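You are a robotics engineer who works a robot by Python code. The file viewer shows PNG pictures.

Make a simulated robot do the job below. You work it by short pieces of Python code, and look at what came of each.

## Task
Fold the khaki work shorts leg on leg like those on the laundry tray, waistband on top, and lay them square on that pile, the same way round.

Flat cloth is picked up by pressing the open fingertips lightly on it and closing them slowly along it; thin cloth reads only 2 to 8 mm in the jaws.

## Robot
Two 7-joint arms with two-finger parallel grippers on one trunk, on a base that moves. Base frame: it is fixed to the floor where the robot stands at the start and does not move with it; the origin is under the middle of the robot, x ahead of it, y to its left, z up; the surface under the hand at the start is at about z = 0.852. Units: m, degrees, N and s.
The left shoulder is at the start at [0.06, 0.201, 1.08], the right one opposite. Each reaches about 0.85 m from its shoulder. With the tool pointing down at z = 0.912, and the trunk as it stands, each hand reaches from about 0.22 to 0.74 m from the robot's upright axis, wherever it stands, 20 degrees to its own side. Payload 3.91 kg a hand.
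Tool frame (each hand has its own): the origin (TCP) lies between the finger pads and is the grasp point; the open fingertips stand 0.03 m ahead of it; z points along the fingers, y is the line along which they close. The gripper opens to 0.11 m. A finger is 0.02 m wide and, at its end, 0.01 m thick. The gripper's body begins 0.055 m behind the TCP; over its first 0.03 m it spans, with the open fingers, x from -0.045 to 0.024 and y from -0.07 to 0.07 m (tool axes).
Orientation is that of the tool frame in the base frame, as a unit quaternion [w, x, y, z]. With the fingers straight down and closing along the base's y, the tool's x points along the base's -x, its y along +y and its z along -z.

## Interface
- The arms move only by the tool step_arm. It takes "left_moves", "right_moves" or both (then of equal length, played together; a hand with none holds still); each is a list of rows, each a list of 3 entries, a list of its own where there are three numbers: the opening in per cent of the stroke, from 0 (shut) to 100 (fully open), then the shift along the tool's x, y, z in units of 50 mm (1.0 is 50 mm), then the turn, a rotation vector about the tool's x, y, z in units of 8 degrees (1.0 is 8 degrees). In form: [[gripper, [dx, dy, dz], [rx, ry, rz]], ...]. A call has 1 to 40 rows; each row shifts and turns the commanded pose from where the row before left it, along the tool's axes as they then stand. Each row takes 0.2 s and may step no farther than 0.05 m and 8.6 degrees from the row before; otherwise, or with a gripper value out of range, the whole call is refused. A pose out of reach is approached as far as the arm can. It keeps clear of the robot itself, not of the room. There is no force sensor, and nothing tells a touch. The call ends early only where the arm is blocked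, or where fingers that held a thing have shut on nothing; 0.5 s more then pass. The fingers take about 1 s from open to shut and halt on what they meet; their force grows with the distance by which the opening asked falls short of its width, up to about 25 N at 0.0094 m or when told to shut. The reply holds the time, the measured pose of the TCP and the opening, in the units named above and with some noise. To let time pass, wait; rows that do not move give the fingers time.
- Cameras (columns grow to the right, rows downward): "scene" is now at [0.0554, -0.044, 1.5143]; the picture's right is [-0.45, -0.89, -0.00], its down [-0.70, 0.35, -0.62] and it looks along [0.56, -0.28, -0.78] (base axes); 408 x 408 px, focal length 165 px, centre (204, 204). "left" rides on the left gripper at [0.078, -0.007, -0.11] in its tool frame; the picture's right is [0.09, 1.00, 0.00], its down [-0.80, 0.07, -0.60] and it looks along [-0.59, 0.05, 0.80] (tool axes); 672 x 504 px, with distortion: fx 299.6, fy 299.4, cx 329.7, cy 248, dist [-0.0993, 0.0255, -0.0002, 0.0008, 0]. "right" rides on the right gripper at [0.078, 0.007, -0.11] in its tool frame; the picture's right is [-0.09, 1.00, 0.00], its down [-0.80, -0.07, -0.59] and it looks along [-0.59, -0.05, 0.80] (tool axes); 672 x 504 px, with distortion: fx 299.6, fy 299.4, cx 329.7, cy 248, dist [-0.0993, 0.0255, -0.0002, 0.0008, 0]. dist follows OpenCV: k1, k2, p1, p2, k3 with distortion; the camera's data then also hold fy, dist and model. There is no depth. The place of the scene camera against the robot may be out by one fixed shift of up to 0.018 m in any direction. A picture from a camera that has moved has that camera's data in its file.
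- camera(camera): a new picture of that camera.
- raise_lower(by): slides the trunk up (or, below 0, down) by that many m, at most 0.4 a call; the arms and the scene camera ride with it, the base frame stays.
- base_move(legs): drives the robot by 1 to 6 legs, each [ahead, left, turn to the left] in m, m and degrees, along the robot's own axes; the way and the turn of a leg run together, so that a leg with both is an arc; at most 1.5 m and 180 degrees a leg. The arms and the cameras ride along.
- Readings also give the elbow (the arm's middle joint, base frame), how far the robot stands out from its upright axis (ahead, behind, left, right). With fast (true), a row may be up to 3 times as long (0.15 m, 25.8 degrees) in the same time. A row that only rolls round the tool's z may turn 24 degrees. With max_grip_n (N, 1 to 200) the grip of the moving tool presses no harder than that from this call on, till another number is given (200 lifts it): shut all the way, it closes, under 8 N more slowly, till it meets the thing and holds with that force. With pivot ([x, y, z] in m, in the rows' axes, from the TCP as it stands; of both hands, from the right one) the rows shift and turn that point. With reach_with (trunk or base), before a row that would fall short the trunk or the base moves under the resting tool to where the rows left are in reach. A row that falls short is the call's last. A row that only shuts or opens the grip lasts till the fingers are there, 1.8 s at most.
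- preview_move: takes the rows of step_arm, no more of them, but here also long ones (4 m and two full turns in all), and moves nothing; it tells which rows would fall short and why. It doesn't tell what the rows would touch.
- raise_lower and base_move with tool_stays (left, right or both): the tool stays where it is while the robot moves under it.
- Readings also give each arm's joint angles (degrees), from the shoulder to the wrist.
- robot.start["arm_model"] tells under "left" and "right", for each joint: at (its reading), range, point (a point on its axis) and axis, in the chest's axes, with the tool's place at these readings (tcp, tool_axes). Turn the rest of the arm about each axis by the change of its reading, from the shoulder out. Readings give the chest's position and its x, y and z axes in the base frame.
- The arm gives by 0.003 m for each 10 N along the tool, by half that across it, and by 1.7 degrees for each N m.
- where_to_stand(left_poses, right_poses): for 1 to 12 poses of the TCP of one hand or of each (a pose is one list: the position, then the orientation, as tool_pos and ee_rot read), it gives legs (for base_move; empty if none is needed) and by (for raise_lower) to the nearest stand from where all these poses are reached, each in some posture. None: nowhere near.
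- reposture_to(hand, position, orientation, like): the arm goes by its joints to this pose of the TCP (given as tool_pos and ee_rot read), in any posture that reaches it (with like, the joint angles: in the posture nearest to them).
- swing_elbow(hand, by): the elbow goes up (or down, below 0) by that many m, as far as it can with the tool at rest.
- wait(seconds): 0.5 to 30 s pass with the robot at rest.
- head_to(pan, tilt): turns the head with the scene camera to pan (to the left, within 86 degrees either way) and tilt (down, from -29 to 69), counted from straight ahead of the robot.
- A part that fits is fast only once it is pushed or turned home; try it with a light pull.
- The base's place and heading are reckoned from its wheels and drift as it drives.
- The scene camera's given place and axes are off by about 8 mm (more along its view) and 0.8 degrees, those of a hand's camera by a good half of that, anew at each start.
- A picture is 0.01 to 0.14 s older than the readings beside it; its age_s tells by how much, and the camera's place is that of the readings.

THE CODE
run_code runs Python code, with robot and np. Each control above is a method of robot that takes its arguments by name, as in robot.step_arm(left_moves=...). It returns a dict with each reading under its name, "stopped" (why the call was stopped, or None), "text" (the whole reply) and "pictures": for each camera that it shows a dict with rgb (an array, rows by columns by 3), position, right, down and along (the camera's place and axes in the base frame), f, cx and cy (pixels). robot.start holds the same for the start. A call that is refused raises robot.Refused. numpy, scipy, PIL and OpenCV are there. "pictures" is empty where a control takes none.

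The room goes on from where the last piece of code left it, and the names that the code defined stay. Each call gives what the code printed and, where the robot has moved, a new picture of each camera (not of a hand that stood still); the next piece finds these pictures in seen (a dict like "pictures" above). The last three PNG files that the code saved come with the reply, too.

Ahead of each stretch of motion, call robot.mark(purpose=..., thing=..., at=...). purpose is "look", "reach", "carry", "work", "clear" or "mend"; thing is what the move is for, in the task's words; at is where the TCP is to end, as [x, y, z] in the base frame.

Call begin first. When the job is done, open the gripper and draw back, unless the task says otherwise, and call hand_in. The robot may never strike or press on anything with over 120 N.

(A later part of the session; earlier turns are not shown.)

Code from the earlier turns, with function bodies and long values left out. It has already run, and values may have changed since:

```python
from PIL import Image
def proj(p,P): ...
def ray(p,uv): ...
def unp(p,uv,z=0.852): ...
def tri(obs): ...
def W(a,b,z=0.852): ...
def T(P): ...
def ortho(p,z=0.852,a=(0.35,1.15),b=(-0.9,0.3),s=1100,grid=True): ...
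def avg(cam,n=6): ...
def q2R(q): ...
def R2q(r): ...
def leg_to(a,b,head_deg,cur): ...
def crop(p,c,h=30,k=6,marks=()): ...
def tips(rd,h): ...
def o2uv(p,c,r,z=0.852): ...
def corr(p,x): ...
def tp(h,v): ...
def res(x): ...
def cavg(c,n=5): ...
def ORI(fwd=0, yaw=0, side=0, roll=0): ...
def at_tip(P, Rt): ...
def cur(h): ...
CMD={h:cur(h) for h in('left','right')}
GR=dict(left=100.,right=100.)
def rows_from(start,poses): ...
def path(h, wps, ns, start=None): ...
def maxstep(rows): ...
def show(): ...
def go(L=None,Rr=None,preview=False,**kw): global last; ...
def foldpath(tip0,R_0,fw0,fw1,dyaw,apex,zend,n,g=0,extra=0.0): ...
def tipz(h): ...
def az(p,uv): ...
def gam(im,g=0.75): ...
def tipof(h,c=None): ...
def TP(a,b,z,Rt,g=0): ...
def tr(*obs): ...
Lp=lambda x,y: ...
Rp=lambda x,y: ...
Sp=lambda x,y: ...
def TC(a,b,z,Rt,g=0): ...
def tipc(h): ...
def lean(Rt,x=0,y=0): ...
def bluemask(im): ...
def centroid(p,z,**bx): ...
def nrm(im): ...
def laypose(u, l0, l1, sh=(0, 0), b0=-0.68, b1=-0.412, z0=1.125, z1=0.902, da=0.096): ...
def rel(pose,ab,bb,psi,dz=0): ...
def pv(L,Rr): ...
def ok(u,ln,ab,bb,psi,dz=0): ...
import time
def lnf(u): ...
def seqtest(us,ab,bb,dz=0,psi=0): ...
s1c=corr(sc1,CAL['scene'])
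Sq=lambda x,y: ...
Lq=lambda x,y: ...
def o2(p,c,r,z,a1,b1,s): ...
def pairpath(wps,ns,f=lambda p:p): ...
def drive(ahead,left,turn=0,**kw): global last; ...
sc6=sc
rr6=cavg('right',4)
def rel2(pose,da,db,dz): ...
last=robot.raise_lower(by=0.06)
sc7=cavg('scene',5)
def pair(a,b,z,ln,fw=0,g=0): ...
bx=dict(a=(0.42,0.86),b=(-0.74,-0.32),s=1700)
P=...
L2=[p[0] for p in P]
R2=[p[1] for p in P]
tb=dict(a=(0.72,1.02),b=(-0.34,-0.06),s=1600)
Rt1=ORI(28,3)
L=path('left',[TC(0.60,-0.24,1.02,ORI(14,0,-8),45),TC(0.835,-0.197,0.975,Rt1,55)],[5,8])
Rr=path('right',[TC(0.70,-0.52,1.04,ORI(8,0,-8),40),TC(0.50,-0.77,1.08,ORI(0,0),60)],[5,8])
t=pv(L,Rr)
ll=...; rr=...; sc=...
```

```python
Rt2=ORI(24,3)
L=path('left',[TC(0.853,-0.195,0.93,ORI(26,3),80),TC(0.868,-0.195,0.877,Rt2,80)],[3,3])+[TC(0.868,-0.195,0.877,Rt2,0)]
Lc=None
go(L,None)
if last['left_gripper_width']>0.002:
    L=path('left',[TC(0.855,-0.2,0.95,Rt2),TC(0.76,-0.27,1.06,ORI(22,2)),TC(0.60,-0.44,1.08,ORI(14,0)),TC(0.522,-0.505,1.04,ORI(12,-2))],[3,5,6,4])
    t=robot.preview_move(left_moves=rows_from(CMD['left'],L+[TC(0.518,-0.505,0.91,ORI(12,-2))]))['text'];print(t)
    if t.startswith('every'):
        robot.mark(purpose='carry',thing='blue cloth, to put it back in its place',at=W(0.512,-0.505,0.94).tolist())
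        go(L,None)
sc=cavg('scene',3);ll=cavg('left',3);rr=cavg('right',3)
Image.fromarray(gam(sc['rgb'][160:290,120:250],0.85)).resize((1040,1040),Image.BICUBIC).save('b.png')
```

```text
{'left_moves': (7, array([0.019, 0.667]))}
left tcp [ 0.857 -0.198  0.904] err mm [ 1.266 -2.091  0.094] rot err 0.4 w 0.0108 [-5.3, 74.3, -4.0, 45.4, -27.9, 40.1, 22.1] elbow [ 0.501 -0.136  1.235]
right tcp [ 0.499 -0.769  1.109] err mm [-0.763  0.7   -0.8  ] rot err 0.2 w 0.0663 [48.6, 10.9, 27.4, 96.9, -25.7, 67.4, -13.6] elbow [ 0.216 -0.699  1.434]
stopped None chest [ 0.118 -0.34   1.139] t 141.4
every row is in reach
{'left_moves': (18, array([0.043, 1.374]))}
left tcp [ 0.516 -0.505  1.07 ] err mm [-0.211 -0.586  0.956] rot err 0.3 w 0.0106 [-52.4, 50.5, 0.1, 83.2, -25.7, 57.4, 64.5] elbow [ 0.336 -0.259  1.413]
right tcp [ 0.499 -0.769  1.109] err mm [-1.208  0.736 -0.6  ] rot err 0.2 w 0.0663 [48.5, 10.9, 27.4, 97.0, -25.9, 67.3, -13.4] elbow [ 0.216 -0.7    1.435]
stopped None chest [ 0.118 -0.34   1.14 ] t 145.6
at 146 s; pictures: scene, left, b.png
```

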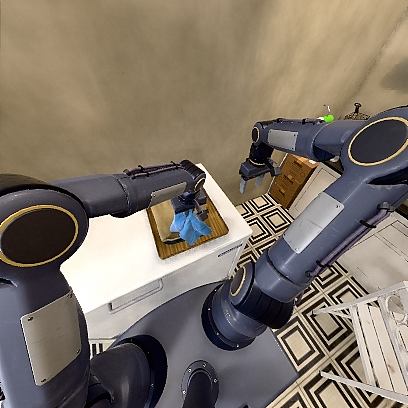

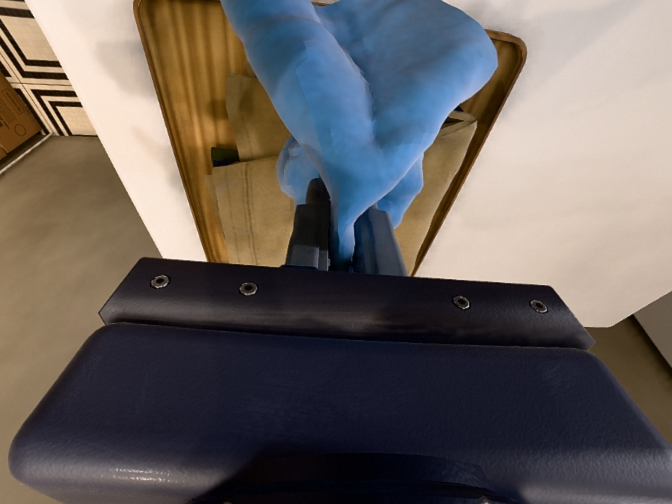

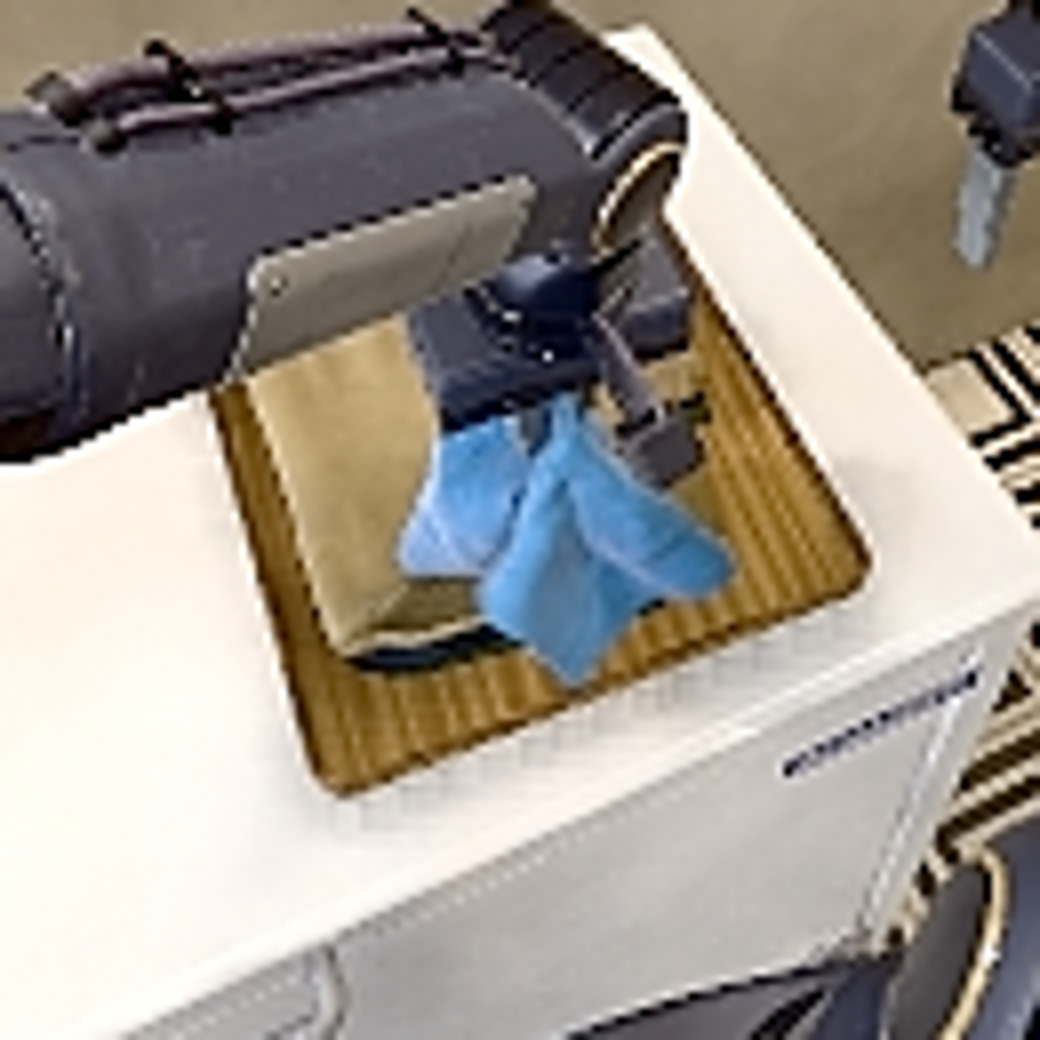

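```python
Rt3=ORI(10,-2)
L=path('left',[TC(0.522,-0.503,0.97,Rt3),TC(0.522,-0.503,0.915,Rt3)],[3,5])
go(L,None)
sc=cavg('scene',4);ll=cavg('left',3);rr=cavg('right',3)
tb2=dict(a=(0.36,0.70),b=(-0.70,-0.34),s=1400)
for p in (rr,sc,ll): print(centroid(p,0.895,**tb2))
Image.fromarray(np.hstack([gam(ortho(p,z=0.895,**tb2),0.85) for p in (rr,sc,ll)])).save('a.png')
```

```text
{'left_moves': (8, array([0.027, 0.667]))}
left tcp [ 0.517 -0.503  0.946] err mm [-0.206 -0.3    1.056] rot err 0.2 w 0.0106 [-49.6, 62.8, -1.8, 87.0, -29.0, 42.1, 68.7] elbow [ 0.371 -0.301  1.363]
right tcp [ 0.499 -0.769  1.109] err mm [-1.394  0.661 -0.5  ] rot err 0.3 w 0.0663 [48.5, 10.8, 27.4, 97.0, -25.8, 67.4, -13.4] elbow [ 0.216 -0.699  1.435]
stopped None chest [ 0.118 -0.341  1.139] t 148.0
(array([ 0.511, -0.503]), np.float64(0.00703469387755102))
(array([ 0.483, -0.495]), np.float64(0.008757142857142857))
(array([ 0.514, -0.496]), np.float64(0.010310714285714286))
at 148 s; pictures: scene, left, a.png
```

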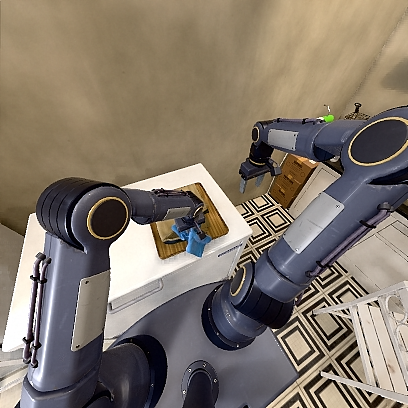

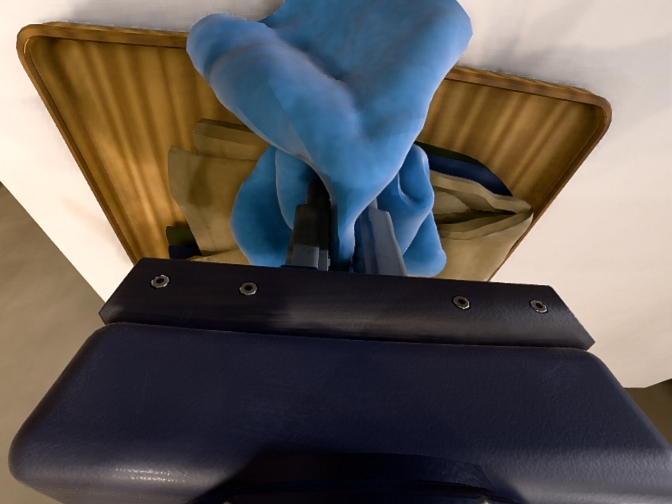

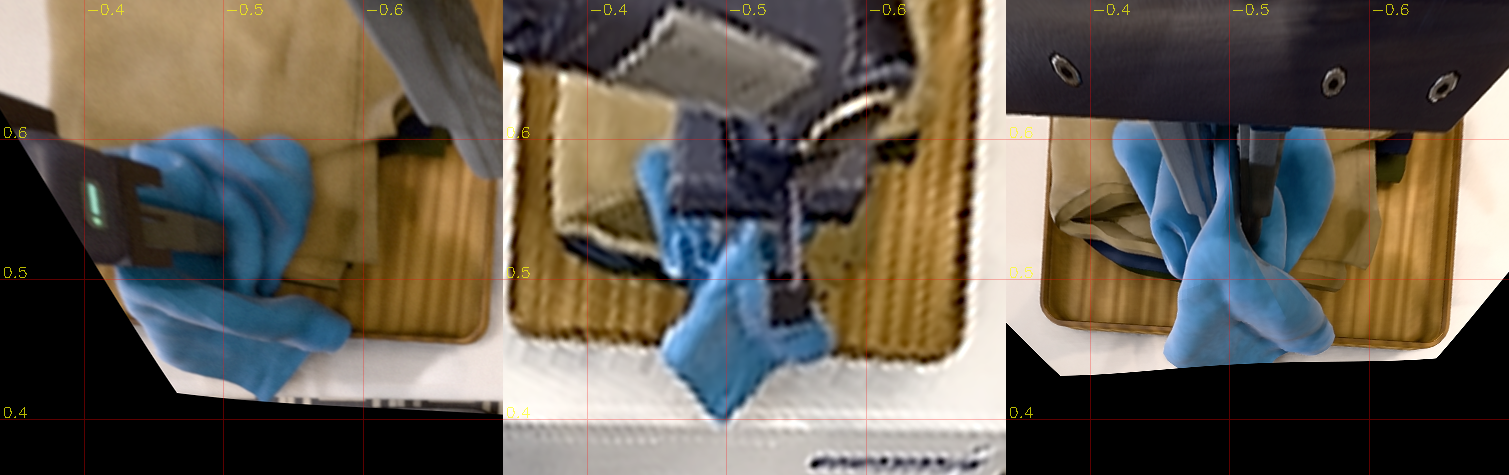

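```python
robot.mark(purpose='clear',thing='blue cloth',at=W(0.50,-0.22,1.12).tolist())
L=[TC(0.527,-0.503,0.913,Rt3,0),TC(0.527,-0.503,0.913,Rt3,40)]
GR['left']=40
L+=path('left',[TC(0.518,-0.502,0.975,Rt3,45),TC(0.51,-0.45,1.06,ORI(6,0),70),TC(0.50,-0.22,1.09,ORI(0,0),100)],[3,3,7],start=(L[-1][1],L[-1][2]))
go(L,None,preview=True)
go(L,None)
time.sleep(1.0)
sc=cavg('scene',5);ll=cavg('left',3);rr=cavg('right',3)
for p in (rr,sc,ll): print(centroid(p,0.895,**tb2))
bx2=dict(a=(0.38,0.86),b=(-0.74,-0.32),s=1200)
Image.fromarray(np.hstack([gam(ortho(p,z=0.897,**bx2),0.85) for p in (s1c,sc,rr)])).save('a.png')
Image.fromarray(gam(sc['rgb'][160:290,120:250],0.85)).resize((1040,1040),Image.BICUBIC).save('b.png')
```

```text
{'left_moves': (15, array([0.042, 1.491]))}
every row is in reach
{'left_moves': (15, array([0.042, 1.491]))}
left tcp [ 0.501 -0.22   1.121] err mm [0.973 0.052 0.6  ] rot err 0.4 w 0.1098 [-25.5, 16.1, -2.6, 108.3, -19.6, 65.0, 32.6] elbow [ 0.262 -0.064  1.458]
right tcp [ 0.499 -0.769  1.109] err mm [-1.339  0.791 -0.6  ] rot err 0.2 w 0.0663 [48.5, 11.0, 27.4, 96.9, -25.8, 67.5, -13.5] elbow [ 0.216 -0.7    1.434]
stopped None chest [ 0.117 -0.34   1.139] t 152.1
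(array([ 0.515, -0.492]), np.float64(0.017158673469387754))
(array([ 0.514, -0.507]), np.float64(0.019258673469387755))
(array([ 0.519, -0.511]), np.float64(0.01889234693877551))
at 152 s; pictures: scene, left, a.png, b.png
```

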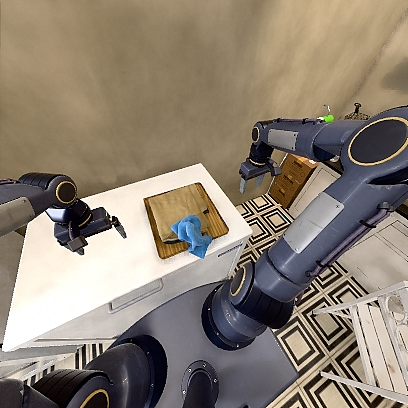

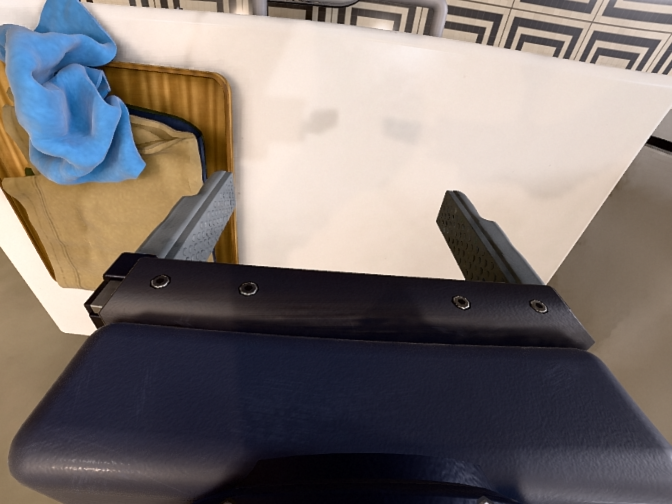

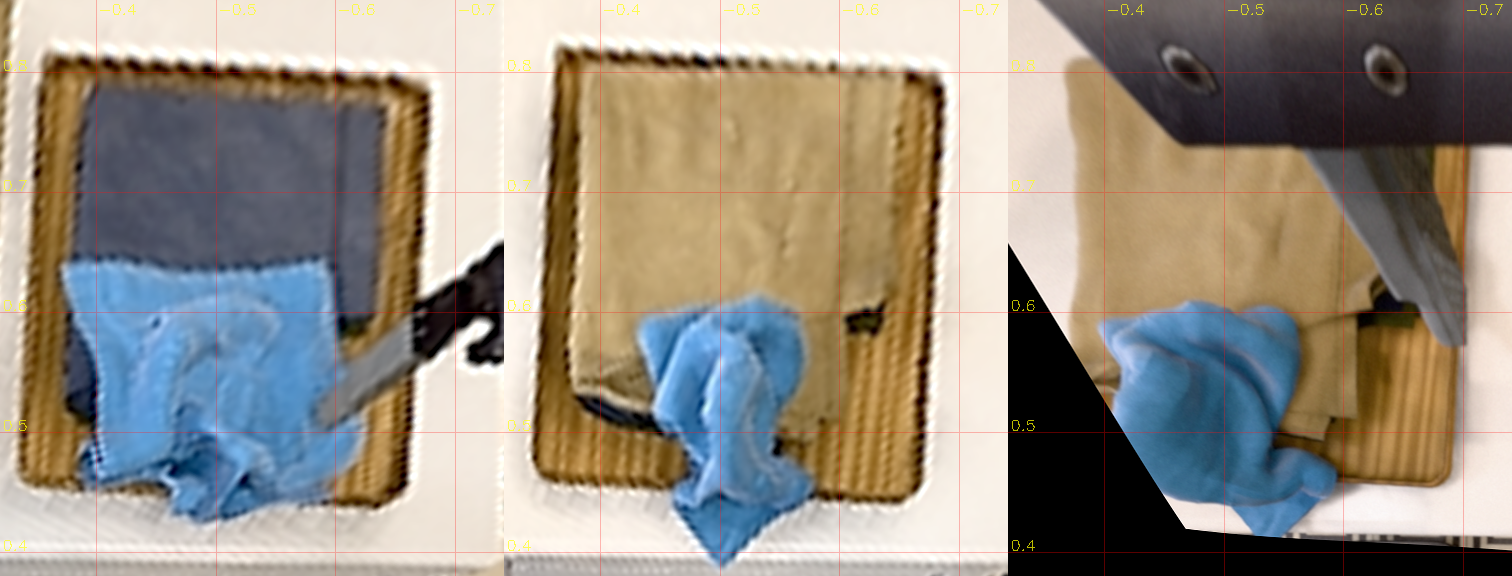

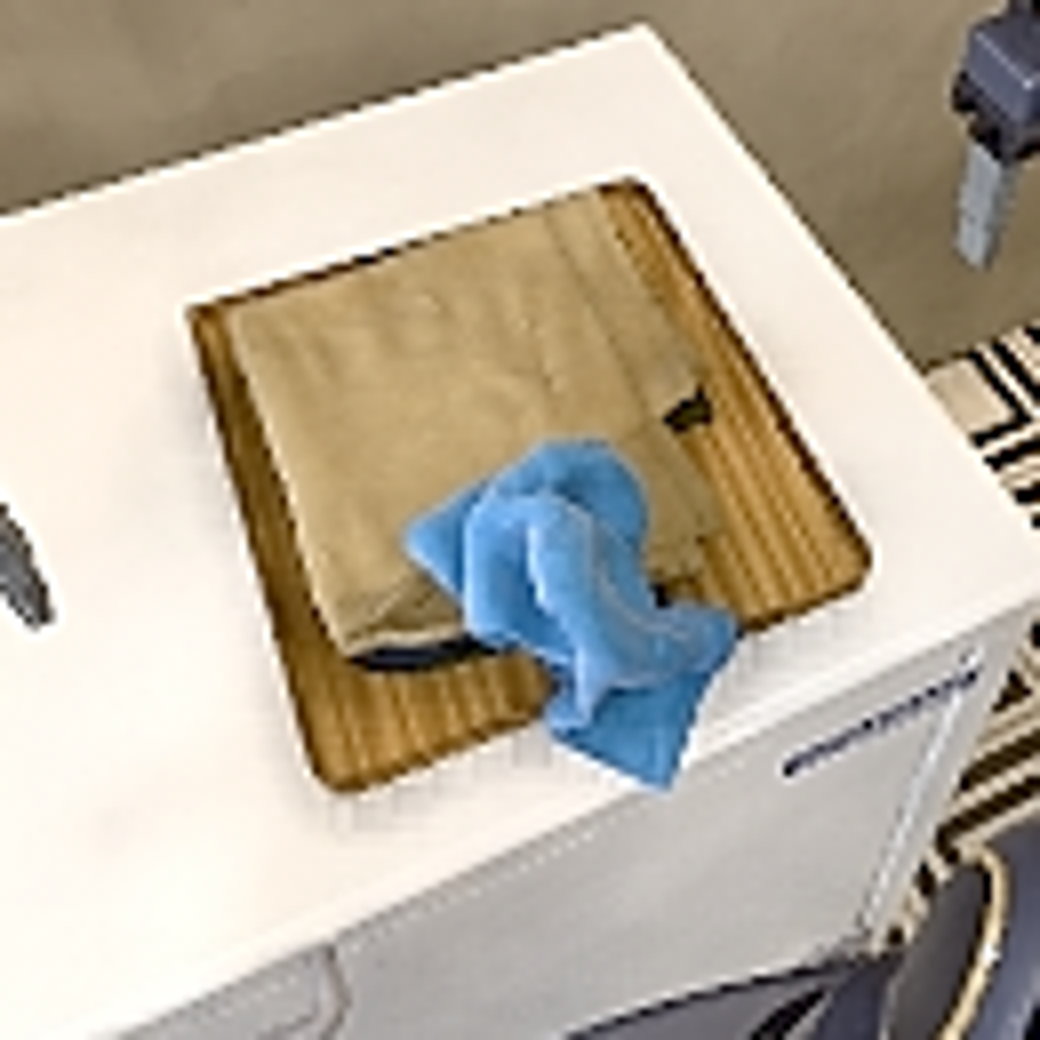

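Request:
hand_in()

```text
Handed in.
```

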